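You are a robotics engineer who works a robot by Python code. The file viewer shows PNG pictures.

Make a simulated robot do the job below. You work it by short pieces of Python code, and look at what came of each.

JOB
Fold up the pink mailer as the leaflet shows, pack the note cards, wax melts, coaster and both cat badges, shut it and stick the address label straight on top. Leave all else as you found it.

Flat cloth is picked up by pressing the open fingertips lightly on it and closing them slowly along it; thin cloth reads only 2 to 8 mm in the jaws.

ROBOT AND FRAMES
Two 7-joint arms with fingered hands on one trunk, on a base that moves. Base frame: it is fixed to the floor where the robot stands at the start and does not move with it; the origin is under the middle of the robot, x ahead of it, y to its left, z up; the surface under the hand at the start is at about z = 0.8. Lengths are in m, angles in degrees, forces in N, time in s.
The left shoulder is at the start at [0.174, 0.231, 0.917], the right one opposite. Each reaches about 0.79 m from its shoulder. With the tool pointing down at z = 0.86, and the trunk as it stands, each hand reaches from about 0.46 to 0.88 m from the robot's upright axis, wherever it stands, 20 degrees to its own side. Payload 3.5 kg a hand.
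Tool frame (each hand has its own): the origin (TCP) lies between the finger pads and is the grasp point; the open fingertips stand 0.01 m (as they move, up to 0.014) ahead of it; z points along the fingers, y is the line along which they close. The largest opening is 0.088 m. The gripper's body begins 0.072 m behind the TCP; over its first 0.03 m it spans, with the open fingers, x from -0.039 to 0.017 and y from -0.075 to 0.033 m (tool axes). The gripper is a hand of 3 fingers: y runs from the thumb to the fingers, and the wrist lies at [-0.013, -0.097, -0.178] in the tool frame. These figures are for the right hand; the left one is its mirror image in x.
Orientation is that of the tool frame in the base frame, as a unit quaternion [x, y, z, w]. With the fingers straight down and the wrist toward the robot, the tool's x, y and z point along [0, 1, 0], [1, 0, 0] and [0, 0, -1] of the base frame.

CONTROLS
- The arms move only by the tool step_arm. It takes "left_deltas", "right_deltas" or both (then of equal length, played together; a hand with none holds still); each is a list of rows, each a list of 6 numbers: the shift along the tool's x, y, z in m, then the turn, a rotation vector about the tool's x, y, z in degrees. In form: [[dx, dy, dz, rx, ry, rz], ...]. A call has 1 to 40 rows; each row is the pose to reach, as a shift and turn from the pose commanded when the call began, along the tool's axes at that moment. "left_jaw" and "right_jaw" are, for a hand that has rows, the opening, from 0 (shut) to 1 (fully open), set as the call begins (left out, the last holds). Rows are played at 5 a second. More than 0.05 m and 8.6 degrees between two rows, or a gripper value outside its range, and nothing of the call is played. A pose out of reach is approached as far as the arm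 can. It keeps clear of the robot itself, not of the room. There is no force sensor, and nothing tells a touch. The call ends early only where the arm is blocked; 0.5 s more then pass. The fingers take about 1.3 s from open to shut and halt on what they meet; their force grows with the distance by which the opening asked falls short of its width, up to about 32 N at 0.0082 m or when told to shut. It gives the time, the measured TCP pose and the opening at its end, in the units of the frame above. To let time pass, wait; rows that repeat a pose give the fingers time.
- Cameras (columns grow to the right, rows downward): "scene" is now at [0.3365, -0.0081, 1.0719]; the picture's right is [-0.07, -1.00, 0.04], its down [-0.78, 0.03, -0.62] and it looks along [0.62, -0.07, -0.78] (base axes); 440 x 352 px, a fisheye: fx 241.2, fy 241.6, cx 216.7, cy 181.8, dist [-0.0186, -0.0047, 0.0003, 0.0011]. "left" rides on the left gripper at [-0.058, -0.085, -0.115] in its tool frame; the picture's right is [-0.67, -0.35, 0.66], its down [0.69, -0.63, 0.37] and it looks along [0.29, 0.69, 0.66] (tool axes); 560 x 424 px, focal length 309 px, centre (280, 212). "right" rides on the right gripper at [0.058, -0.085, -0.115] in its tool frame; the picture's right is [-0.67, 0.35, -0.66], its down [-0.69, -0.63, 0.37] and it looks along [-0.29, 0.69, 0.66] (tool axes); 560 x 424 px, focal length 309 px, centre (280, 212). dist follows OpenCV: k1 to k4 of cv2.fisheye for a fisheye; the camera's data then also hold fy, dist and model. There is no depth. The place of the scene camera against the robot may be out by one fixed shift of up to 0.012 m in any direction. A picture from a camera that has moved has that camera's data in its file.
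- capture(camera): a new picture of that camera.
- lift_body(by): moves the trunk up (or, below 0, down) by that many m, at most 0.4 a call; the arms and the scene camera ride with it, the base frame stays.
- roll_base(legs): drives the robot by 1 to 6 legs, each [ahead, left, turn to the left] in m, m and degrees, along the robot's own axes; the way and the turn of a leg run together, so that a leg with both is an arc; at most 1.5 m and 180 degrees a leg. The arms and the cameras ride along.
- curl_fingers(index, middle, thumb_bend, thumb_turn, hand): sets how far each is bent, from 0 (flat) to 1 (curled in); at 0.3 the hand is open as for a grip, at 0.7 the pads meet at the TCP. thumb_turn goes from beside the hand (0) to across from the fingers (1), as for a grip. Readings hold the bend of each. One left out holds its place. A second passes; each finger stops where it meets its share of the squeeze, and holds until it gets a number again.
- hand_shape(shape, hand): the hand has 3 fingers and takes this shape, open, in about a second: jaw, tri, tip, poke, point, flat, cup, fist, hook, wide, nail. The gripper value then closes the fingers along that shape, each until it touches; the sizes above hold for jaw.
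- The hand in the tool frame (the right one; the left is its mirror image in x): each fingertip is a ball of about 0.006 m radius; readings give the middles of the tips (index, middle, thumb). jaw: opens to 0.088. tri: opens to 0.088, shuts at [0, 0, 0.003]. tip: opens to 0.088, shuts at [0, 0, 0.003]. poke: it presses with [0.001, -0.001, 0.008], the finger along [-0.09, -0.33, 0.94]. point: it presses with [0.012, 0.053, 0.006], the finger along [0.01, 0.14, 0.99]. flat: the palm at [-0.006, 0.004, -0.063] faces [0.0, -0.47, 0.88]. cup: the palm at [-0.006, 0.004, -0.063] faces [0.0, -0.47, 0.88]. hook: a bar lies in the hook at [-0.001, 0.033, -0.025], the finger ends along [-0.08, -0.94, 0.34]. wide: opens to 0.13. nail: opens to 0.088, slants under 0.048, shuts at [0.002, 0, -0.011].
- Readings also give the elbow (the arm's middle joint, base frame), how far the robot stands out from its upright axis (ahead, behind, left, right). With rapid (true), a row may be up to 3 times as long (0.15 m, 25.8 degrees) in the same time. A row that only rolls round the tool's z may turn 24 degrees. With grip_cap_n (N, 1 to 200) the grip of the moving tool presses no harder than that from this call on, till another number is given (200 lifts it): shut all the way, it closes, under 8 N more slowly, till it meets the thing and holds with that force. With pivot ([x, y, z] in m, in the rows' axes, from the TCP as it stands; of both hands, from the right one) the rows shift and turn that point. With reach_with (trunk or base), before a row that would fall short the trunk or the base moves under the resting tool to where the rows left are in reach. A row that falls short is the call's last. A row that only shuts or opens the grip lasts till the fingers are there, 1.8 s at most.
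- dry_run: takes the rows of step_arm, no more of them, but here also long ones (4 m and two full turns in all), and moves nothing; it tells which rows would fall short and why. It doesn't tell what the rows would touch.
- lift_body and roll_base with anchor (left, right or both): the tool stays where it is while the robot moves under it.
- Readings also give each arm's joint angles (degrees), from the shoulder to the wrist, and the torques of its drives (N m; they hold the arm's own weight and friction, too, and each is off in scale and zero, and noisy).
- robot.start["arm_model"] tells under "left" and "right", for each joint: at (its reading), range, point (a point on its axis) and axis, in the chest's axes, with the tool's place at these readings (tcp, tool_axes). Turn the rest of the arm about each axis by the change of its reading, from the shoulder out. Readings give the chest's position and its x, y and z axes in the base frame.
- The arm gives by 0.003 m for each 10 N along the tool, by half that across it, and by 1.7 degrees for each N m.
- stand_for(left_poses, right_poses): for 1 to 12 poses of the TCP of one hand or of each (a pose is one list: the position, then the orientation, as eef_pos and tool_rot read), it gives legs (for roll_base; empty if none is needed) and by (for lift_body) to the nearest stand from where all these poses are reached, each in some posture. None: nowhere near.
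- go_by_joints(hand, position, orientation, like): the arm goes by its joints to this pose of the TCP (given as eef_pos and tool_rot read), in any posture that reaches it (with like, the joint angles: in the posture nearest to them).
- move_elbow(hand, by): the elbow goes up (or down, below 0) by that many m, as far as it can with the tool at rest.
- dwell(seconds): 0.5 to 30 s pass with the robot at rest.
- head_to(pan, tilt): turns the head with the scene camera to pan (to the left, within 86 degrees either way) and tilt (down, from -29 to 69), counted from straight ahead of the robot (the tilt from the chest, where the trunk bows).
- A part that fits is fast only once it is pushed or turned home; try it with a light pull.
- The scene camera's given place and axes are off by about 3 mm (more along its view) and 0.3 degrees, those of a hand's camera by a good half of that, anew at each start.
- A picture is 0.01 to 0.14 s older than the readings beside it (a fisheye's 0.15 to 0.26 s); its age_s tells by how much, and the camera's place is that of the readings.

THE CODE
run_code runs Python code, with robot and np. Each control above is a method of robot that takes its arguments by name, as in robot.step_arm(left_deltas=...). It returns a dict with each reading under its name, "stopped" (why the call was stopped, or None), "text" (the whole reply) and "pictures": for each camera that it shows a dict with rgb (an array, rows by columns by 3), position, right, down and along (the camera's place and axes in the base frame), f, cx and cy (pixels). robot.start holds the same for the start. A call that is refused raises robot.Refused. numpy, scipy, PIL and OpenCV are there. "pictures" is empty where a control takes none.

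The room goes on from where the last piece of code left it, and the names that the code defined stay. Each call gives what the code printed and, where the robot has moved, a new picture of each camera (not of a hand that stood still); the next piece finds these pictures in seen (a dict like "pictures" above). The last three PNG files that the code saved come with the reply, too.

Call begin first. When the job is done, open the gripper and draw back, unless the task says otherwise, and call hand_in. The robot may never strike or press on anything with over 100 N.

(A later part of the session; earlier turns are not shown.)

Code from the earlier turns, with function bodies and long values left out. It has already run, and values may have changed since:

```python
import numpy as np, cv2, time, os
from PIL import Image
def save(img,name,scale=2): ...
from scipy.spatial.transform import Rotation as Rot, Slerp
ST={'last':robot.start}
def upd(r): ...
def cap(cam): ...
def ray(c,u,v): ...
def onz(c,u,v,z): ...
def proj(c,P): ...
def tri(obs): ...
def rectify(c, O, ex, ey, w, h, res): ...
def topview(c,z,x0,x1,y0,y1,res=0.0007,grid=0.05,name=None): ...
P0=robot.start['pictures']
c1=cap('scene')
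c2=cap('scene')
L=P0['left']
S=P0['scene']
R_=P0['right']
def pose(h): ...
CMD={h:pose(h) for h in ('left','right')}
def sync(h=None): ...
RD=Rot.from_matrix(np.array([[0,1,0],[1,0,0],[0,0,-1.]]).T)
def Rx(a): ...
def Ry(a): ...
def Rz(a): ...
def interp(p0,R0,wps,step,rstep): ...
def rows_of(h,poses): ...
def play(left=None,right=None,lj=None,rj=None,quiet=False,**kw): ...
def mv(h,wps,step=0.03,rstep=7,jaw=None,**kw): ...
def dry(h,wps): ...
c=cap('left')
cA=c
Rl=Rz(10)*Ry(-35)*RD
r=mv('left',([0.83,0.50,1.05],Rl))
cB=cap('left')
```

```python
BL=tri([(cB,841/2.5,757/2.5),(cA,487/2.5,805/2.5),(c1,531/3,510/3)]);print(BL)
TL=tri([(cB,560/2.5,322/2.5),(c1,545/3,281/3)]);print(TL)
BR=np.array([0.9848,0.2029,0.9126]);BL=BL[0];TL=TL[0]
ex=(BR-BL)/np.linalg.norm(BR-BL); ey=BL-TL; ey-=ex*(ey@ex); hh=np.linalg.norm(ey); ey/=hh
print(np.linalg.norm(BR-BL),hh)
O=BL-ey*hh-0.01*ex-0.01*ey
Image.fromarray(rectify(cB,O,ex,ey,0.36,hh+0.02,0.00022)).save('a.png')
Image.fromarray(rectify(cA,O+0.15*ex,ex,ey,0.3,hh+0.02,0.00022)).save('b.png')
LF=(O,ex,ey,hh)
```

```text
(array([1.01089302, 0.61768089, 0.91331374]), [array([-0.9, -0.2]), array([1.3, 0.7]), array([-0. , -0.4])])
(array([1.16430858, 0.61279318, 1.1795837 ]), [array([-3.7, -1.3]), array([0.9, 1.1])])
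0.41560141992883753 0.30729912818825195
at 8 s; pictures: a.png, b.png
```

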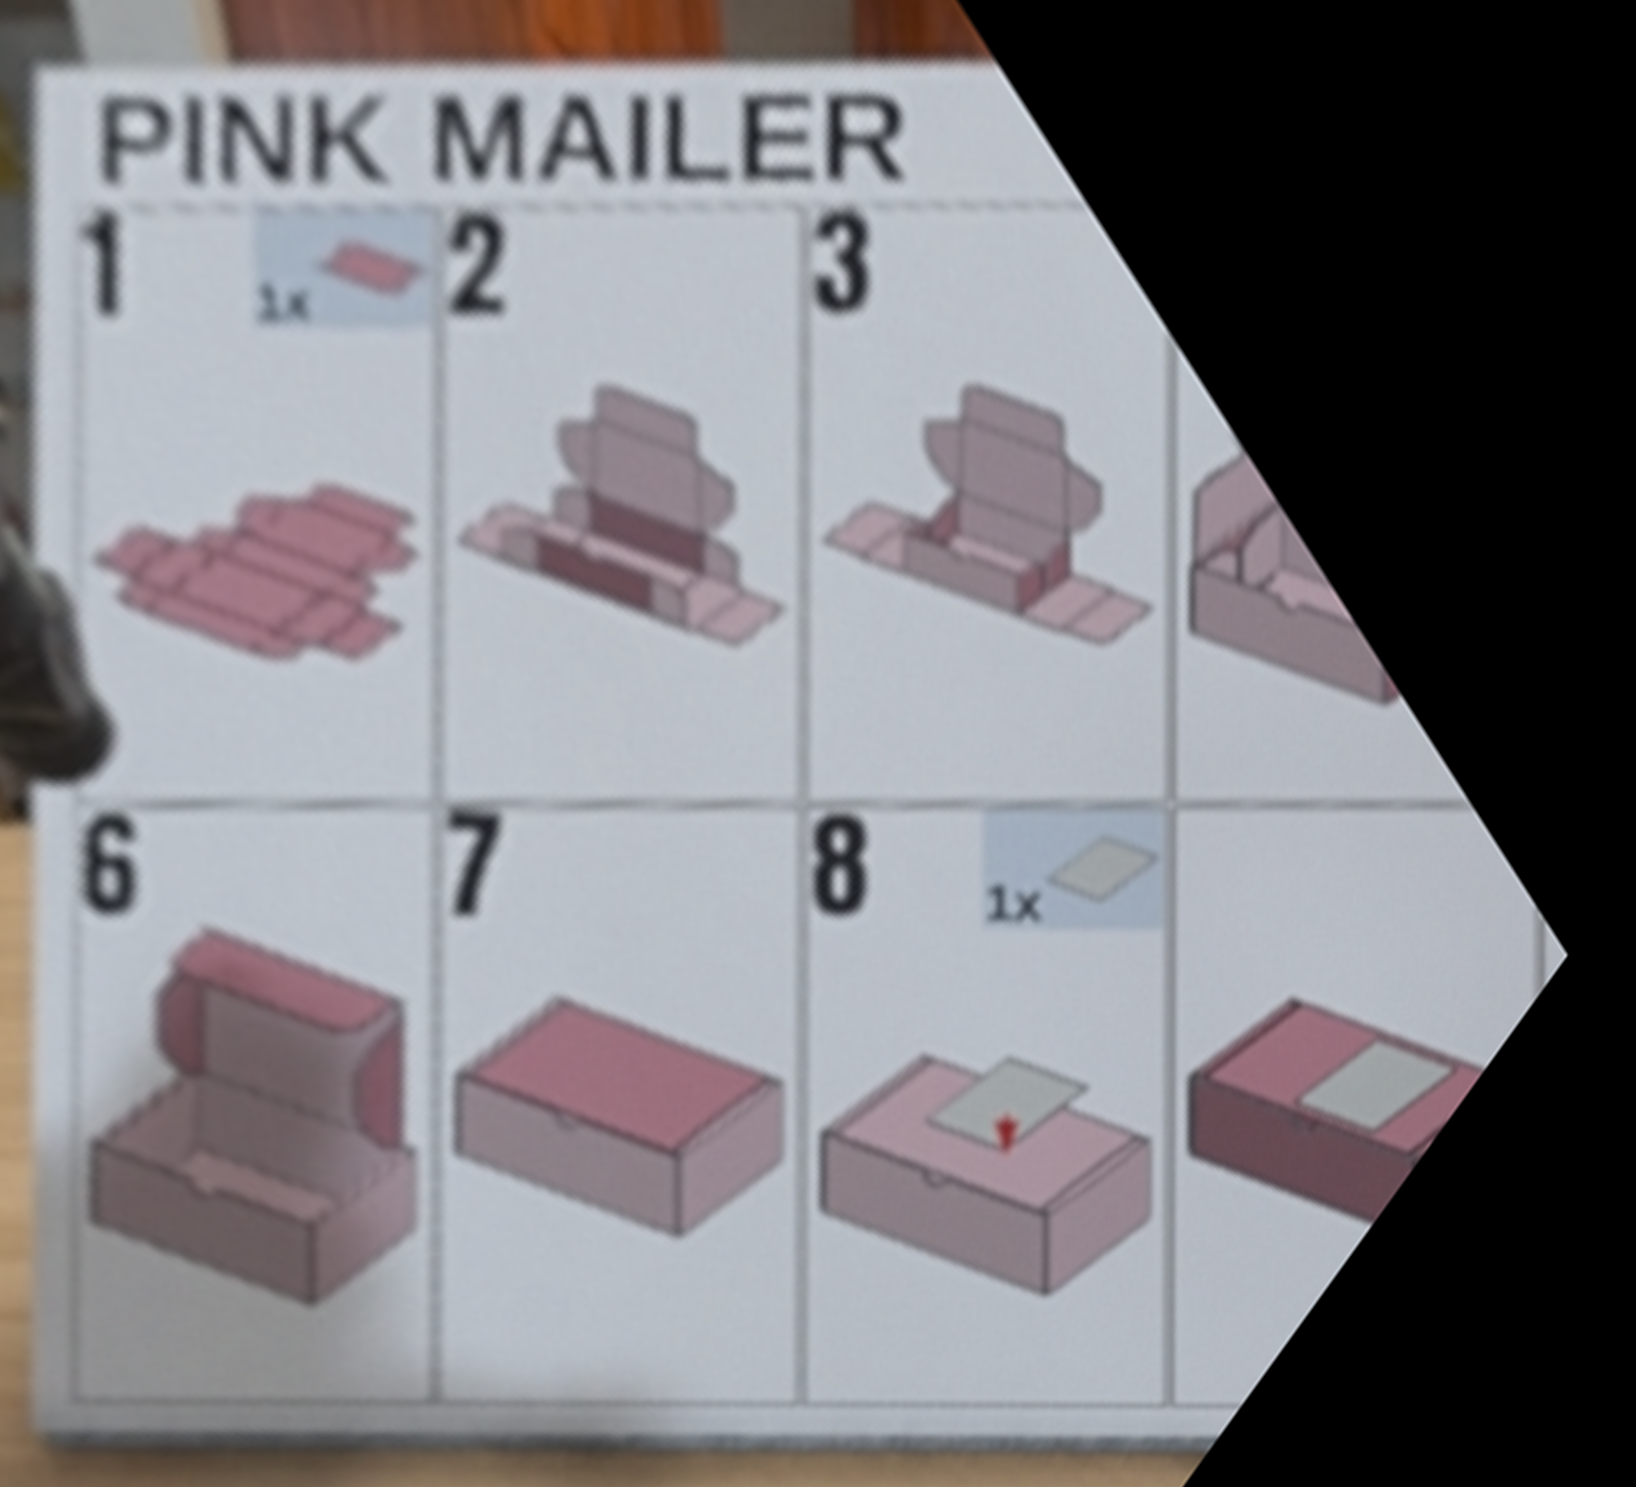

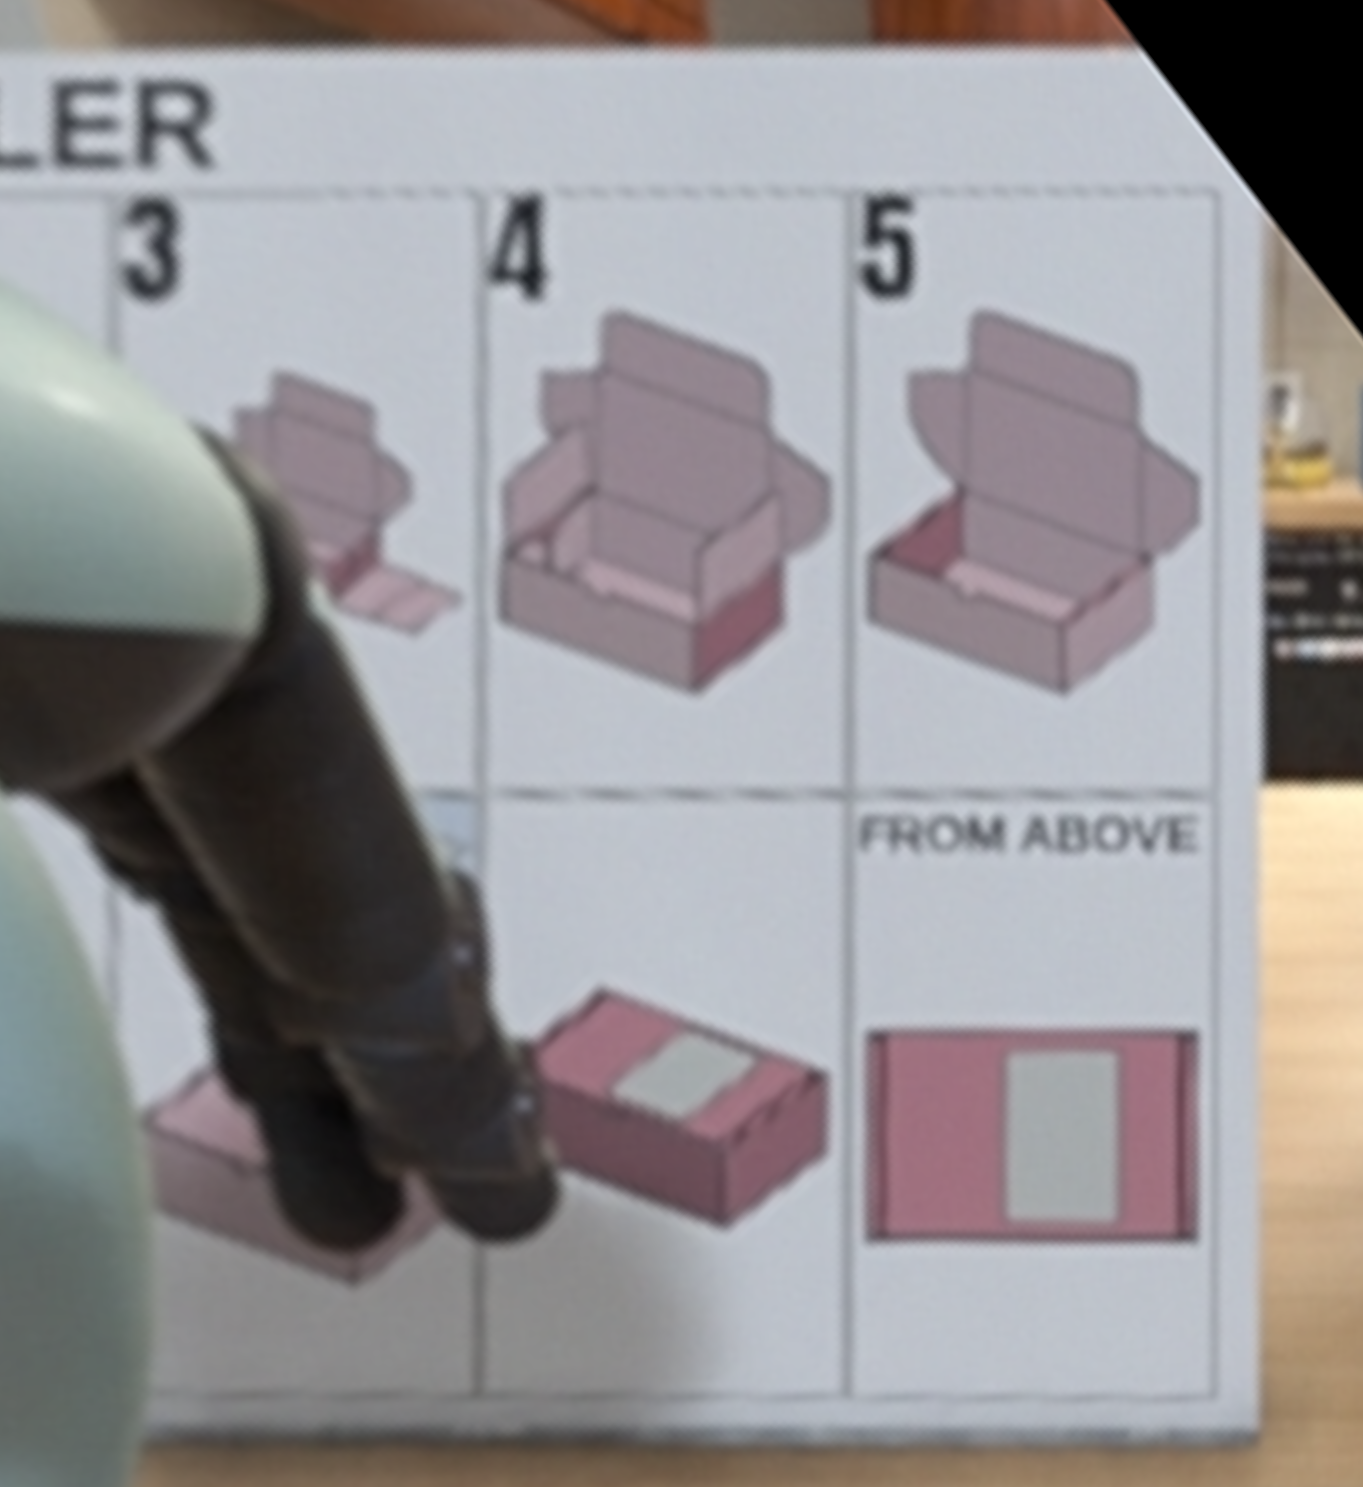

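```python
robot.head_to(pan=0,tilt=20)
Rl=Ry(15)*RD
r=mv('left',[([0.72,0.50,1.05],Ry(-10)*RD),([0.62,0.55,1.02],Rl)])
cT1=cap('left'); save(cT1['rgb'],'a.png',2)
r=mv('left',[([0.64,0.38,1.02],Rl)])
cT2=cap('left'); save(cT2['rgb'],'b.png',2)
r=mv('left',[([0.68,0.25,1.02],Rl)])
cT3=cap('left'); save(cT3['rgb'],'c.png',2)
```

```text
left at [0.6385 0.537  1.0303] err mm [ 18.5 -13.   10.3] deg 5.4 open 0.0879
!! short/blocked: ['left hand out of reach, approached as far as the arm can: row 8 (row 8: the arm is stretched; short by 0.024 m and 6.0 degrees)', "left joints allow a turn about the tool's z of: [0.0, 0.0]"]
left at [0.6377 0.3819 1.0175] err mm [-2.3  1.9 -2.5] deg 0.4 open 0.0879
left at [0.6789 0.2529 1.017 ] err mm [-1.1  2.9 -3. ] deg 0.4 open 0.0879
at 16 s; pictures: scene, left, a.png, b.png, c.png
```

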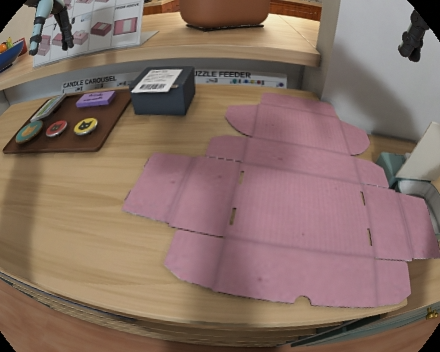

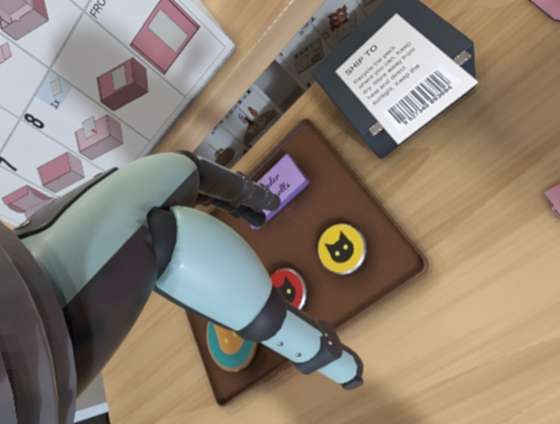

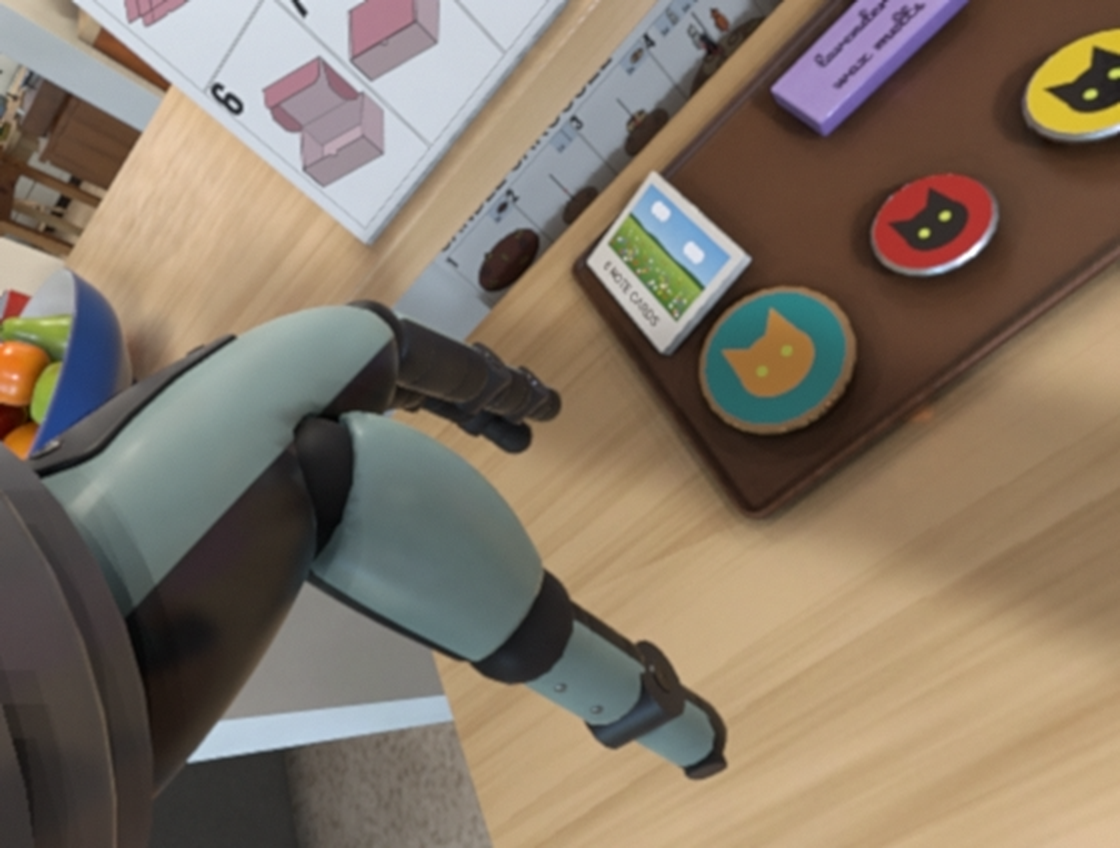

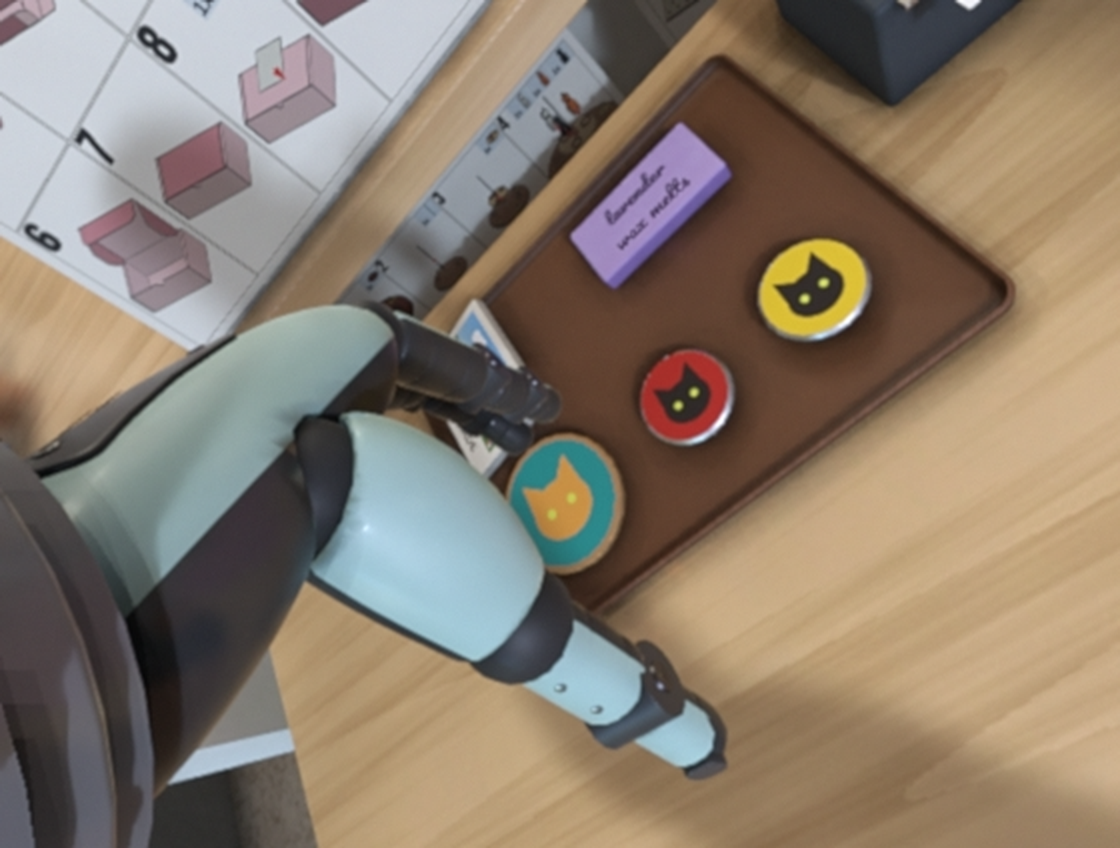

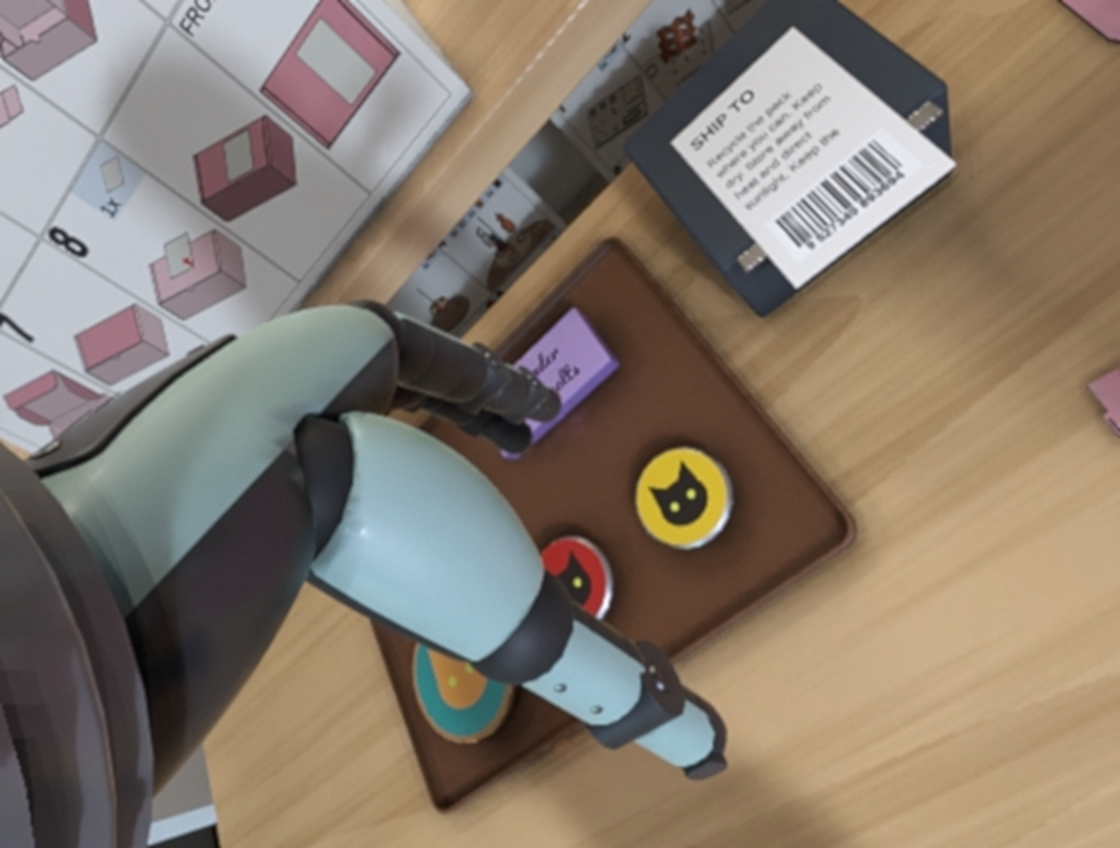

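```python
r=mv('left',[([0.56,0.12,1.02],Rz(-20)*Ry(15)*RD)])
cM1=cap('left'); save(cM1['rgb'],'a.png',2.5)
r=mv('right',[([0.50,-0.22,1.02],Ry(15)*RD)])
cM2=cap('right'); save(cM2['rgb'],'b.png',2.5)
cS=cap('scene')
topview(cM2,0.81,0.33,0.92,-0.42,0.2,res=0.0005,name='c.png')
print(ST['last']['text'])
```

```text
left at [0.5589 0.1185 1.0173] err mm [-1.1 -1.5 -2.7] deg 0.3 open 0.0879
right at [ 0.4991 -0.2181  1.0211] err mm [-0.9  1.9  1.1] deg 0.3 open 0.0877
taken
at 20 s; pictures: scene, right, left, a.png, b.png, c.png
```

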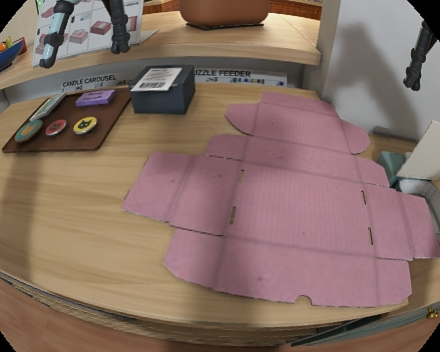

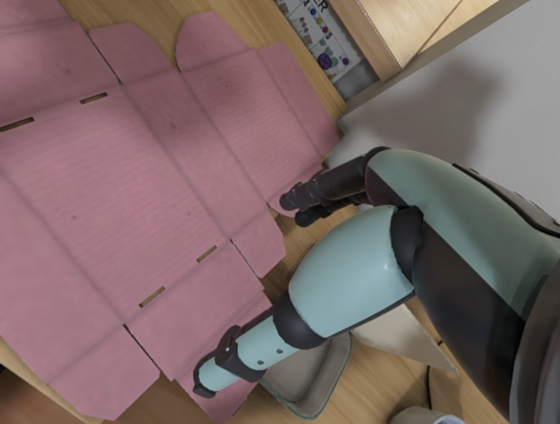

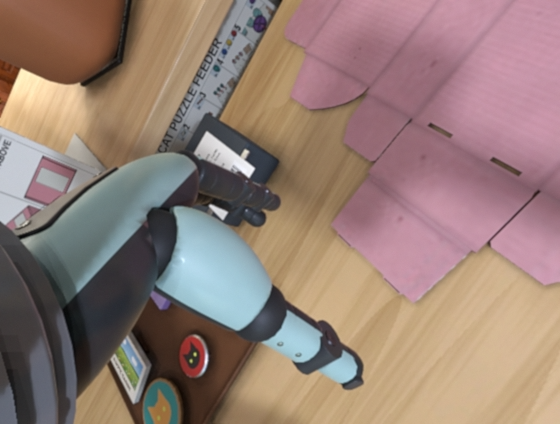

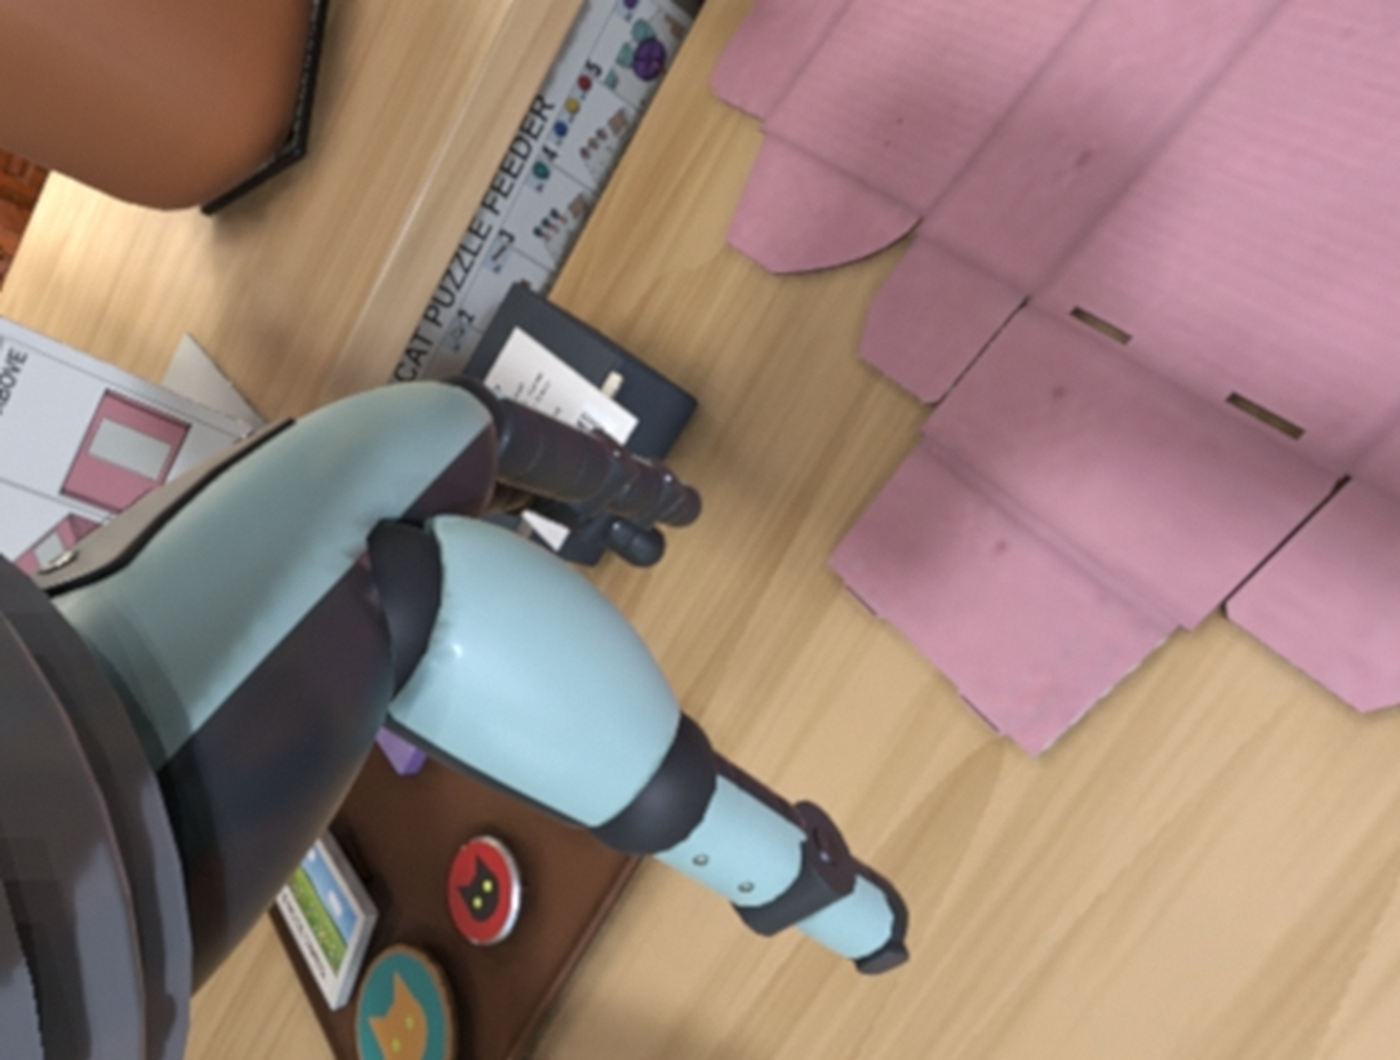

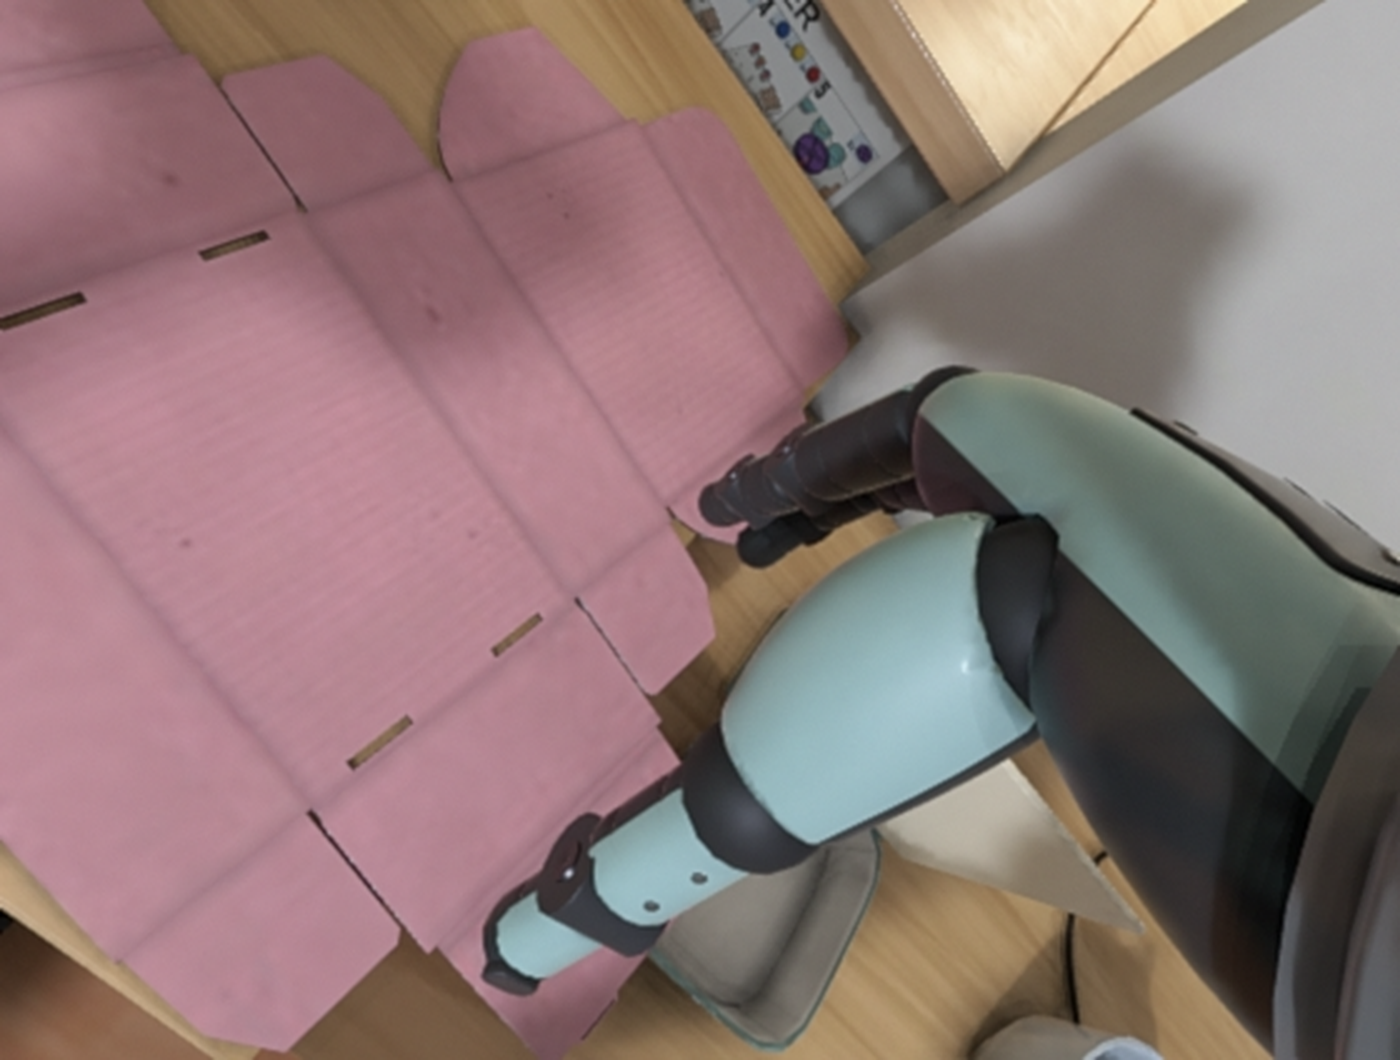

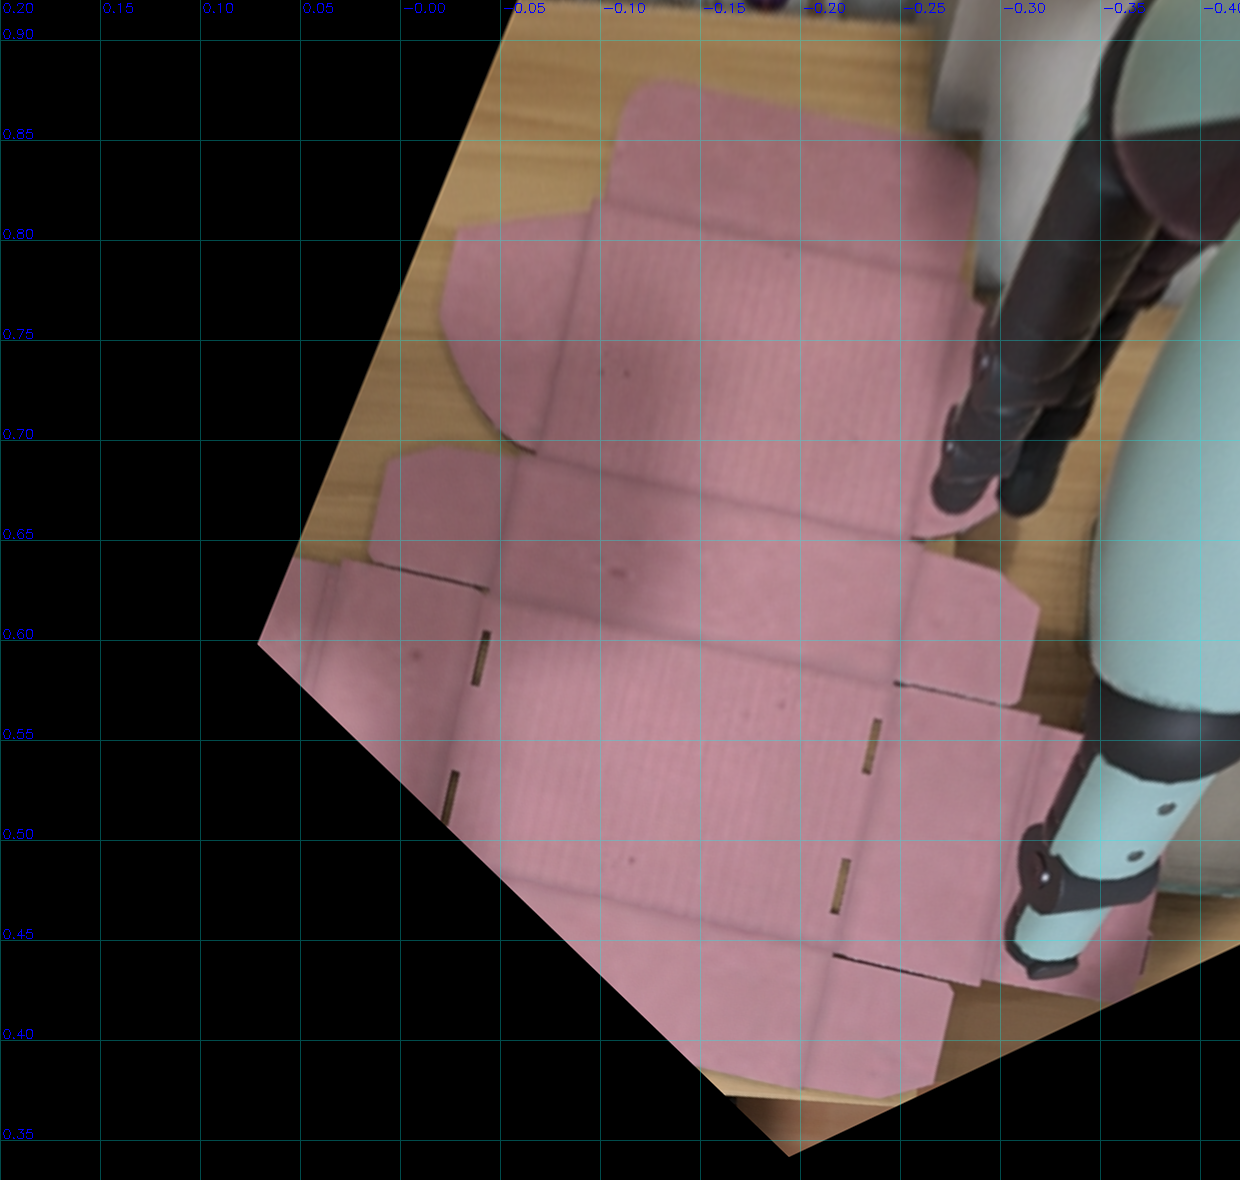

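```python
np.set_printoptions(precision=4,suppress=True)
k=2.5
pts={'slotLB_far':((1074,313),(268,236)),'slotLB_near':((1130,339),(201,256)),'slotLF_far':((1229,399),(84,299)),
'cornerLB':((1027,299),(304,209)),'earLB_corner':((930,404),(222,78)),'earLB_b':((860,357),(325,57)),
'wingL_root':((921,219),(453,181)),'wingL_corner':((728,242),(533,28)),'lidL':((762,130),(636,121)),'sideL_topback':((921,432),(192,56)),
'spot':((1084,157),(432,314)),'spot2':((1059,393),(170,180)),'spot3':((888,143),(551,196)),'spot4':((901,120),(567,215))}
T={}
for n,(a,b) in pts.items():
    T[n],e=tri([(cM1,a[0]/k,a[1]/k),(cM2,b[0]/k,b[1]/k)]); print(n,T[n],e, proj(cS,T[n]))
print('innerL near',tri([(cM1,1034/k,757/k),(L,1255/2.5,566/2.5)]))
print('innerL far',tri([(cM1,829/k,566/k),(L,1078/2.5,345/2.5)]))
print('tray corner',tri([(cT2,1012/2,297/2),(cT3,855/2,535/2),(L,868/2.5,510/2.5)]))
im=cv2.resize(cS['rgb'],None,fx=4,fy=4,interpolation=cv2.INTER_CUBIC)
for n in T:
    u,v=proj(cS,T[n]); cv2.circle(im,(int((u+.5)*4),int((v+.5)*4)),2,(0,255,0),-1)
Image.fromarray(im[300:1300,400:]).save('a.png')
topview(cM1,0.81,0.40,0.92,-0.2,0.25,res=0.0005,name='c.png');
```

```text
slotLB_far [ 0.6071 -0.0436  0.8065] [array([0.8, 0.5]), array([ 0.9, -0.5])] [243.9949 171.0075]
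slotLB_near [ 0.5793 -0.0378  0.8104] [array([1.6, 1. ]), array([ 1.7, -0.9])] [241.8043 182.5838]
slotLF_far [ 0.537  -0.0276  0.8059] [array([2. , 1.1]), array([ 2.1, -1. ])] [236.2456 207.6128]
cornerLB [ 0.6277 -0.0431  0.8088] [array([1. , 0.7]), array([ 1.1, -0.7])] [242.8279 160.9604]
earLB_corner [0.6443 0.0155 0.8099] [array([1. , 0.7]), array([ 1.1, -0.7])] [206.9695 153.6228]
earLB_b [0.6917 0.0055 0.8076] [array([0.3, 0.2]), array([ 0.4, -0.2])] [213.2374 137.394 ]
wingL_root [ 0.6974 -0.068   0.8074] [array([0.5, 0.4]), array([ 0.6, -0.4])] [253.0473 135.9757]
wingL_corner [ 0.8047 -0.0298  0.8098] [array([-0.,  0.]), array([0., 0.])] [230.0036 105.5814]
lidL [ 0.8231 -0.0984  0.8069] [array([-0.1, -0.1]), array([-0.1,  0.1])] [259.632  103.4484]
sideL_topback [0.6425 0.0287 0.8081] [array([0.9, 0.7]), array([ 1.1, -0.6])] [199.0771 155.2068]
spot [ 0.6356 -0.1093  0.8096] [array([1.2, 0.8]), array([ 1.1, -0.8])] [281.261  157.8841]
spot2 [ 0.5945 -0.0083  0.8092] [array([1.4, 0.9]), array([ 1.6, -0.8])] [221.7105 175.6713]
spot3 [ 0.7357 -0.1016  0.8092] [array([0.3, 0.2]), array([ 0.3, -0.2])] [267.5316 124.0703]
spot4 [ 0.7345 -0.1139  0.81  ] [array([0.2, 0.2]), array([ 0.2, -0.2])] [273.697  124.3107]
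innerL near (array([0.536 , 0.1319, 0.7985]), [array([-0.3,  0. ]), array([0.4, 0.1])])
innerL far (array([0.6573, 0.105 , 0.7989]), [array([-0.,  0.]), array([-0.,  0.])])
tray corner (array([0.6682, 0.2228, 0.8038]), [array([-0.4,  0.9]), array([ 0.6, -0.3]), array([-0.3, -0.3])])
at 20 s; pictures: a.png, c.png
```

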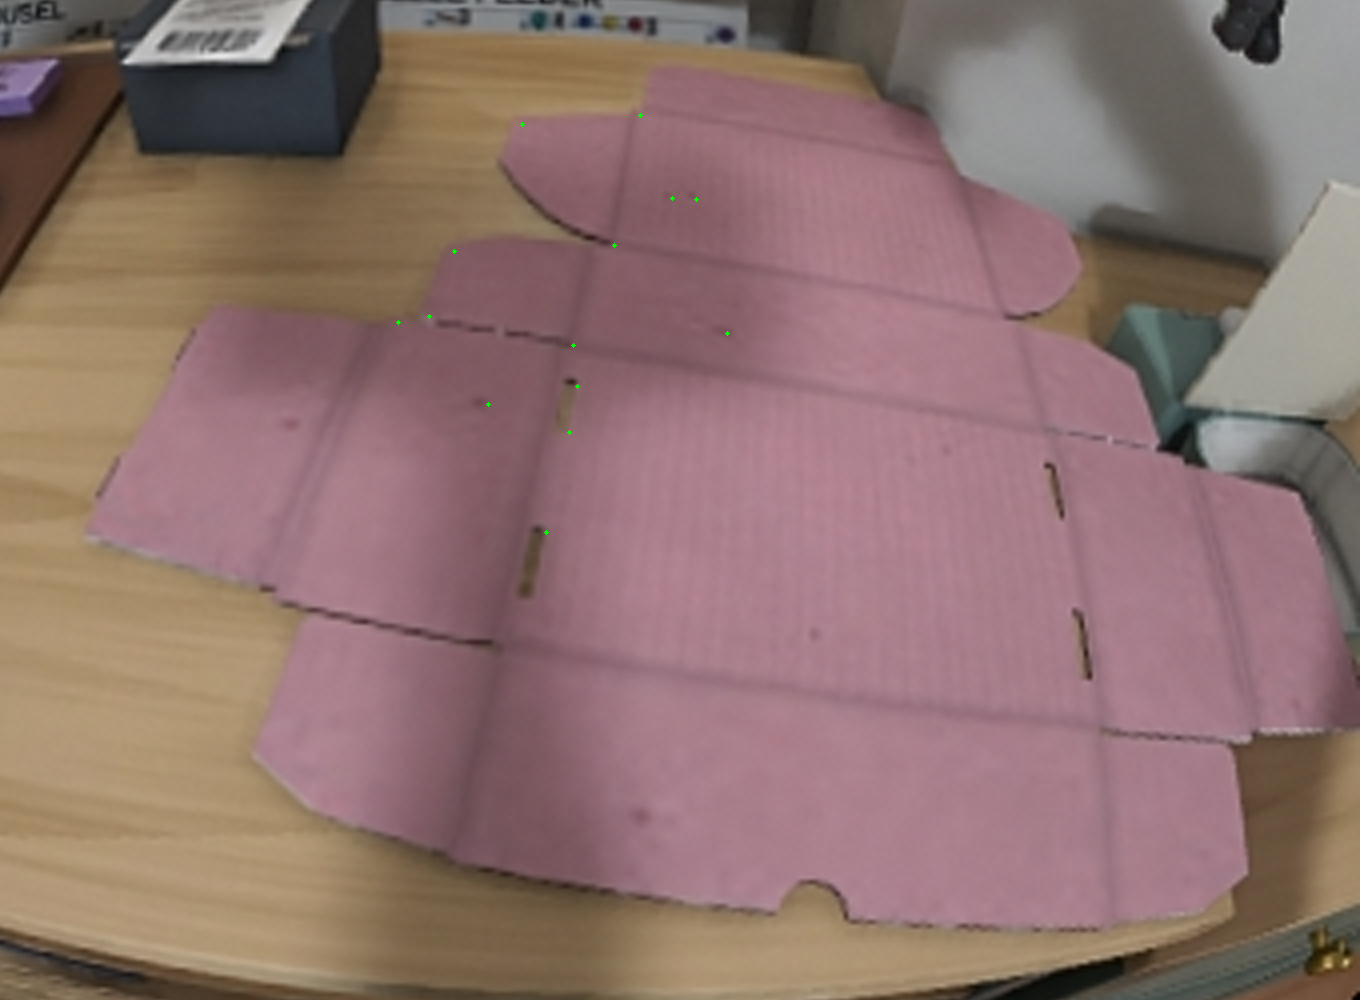

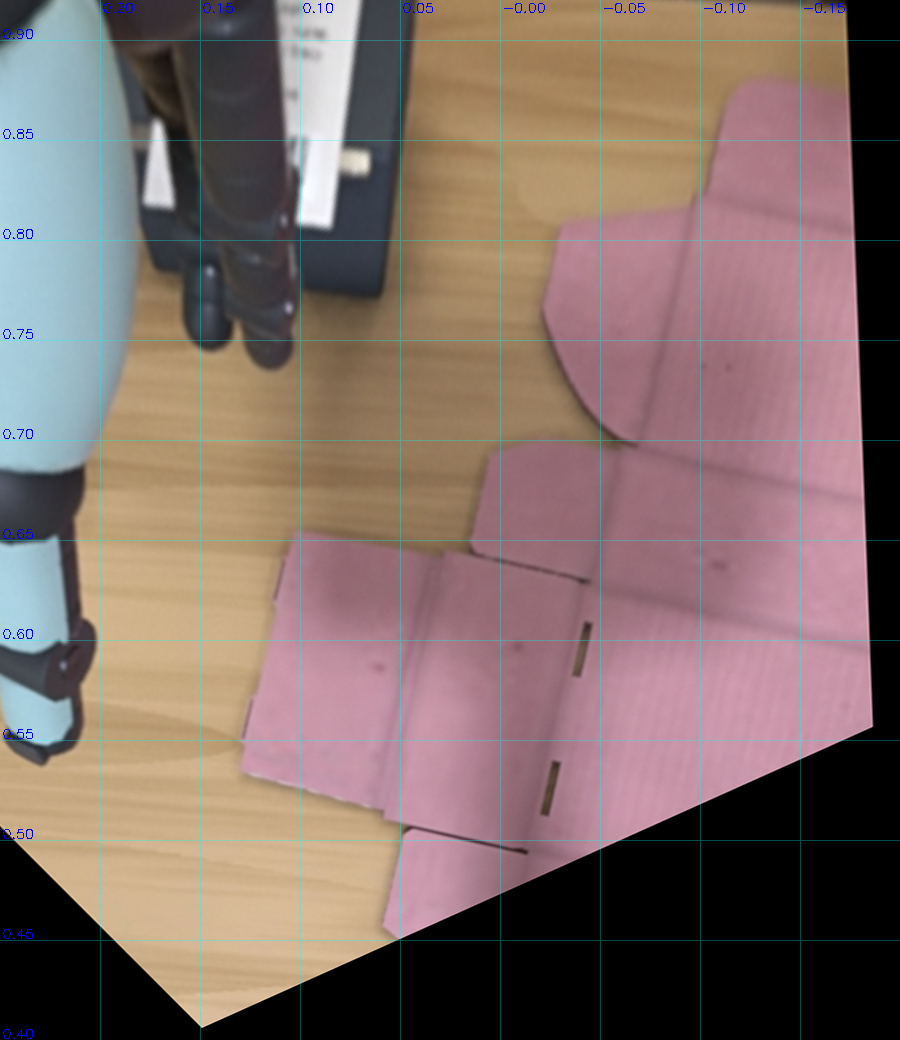

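```python
def brief(r,keys=None):
    print('\n'.join(l for l in r['text'].split('\n') if not any(s in l for s in ['_shape','torques','fingertips','_bend'])))
r=upd(robot.roll_base(legs=[[-0.12,0,0]])); 
r=upd(robot.lift_body(by=0.2)); brief(r); sync()
r=upd(robot.head_to(pan=0,tilt=45))
cS=cap('scene'); save(cS['rgb'],'a.png',3); print(cS['position'],cS['along'])
```

```text
time_s: 25.2
left_eef_pos: [0.4466, 0.1171, 1.2172]
left_tool_rot: [0.811, 0.57, -0.072, -0.109]
left_opening: 0.0879
left_joint angles: [118.2, 50.7, -70.7, 70.0, 135.9, -112.8, 64.8]
left_elbow: [0.2082, 0.3292, 1.3028]
right_eef_pos: [0.3857, -0.2189, 1.2188]
right_tool_rot: [0.701, 0.701, -0.093, -0.092]
right_opening: 0.0877
right_joint angles: [124.4, 72.7, -81.0, 91.6, -113.2, 112.6, -170.2]
right_elbow: [0.1406, -0.4222, 1.3195]
trunk travel left (down, up): [-0.224, 0.231]
robot x, y, heading: [-0.1182, 0.0029, 0.1]
stands out: [0.634, 0.239, 0.396, 0.49]
chest position: [-0.0981, -0.0004, 1.1448]
chest axes: [[0.9891, -0.0013, -0.1475], [0.0014, 1.0, 0.0003], [0.1475, -0.0005, 0.9891]]
head pan, tilt: [0.0, 20.0]
[ 0.0399 -0.0008  1.3328] [ 0.5964 -0.001  -0.8027]
at 27 s; pictures: scene, right, left, a.png
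```

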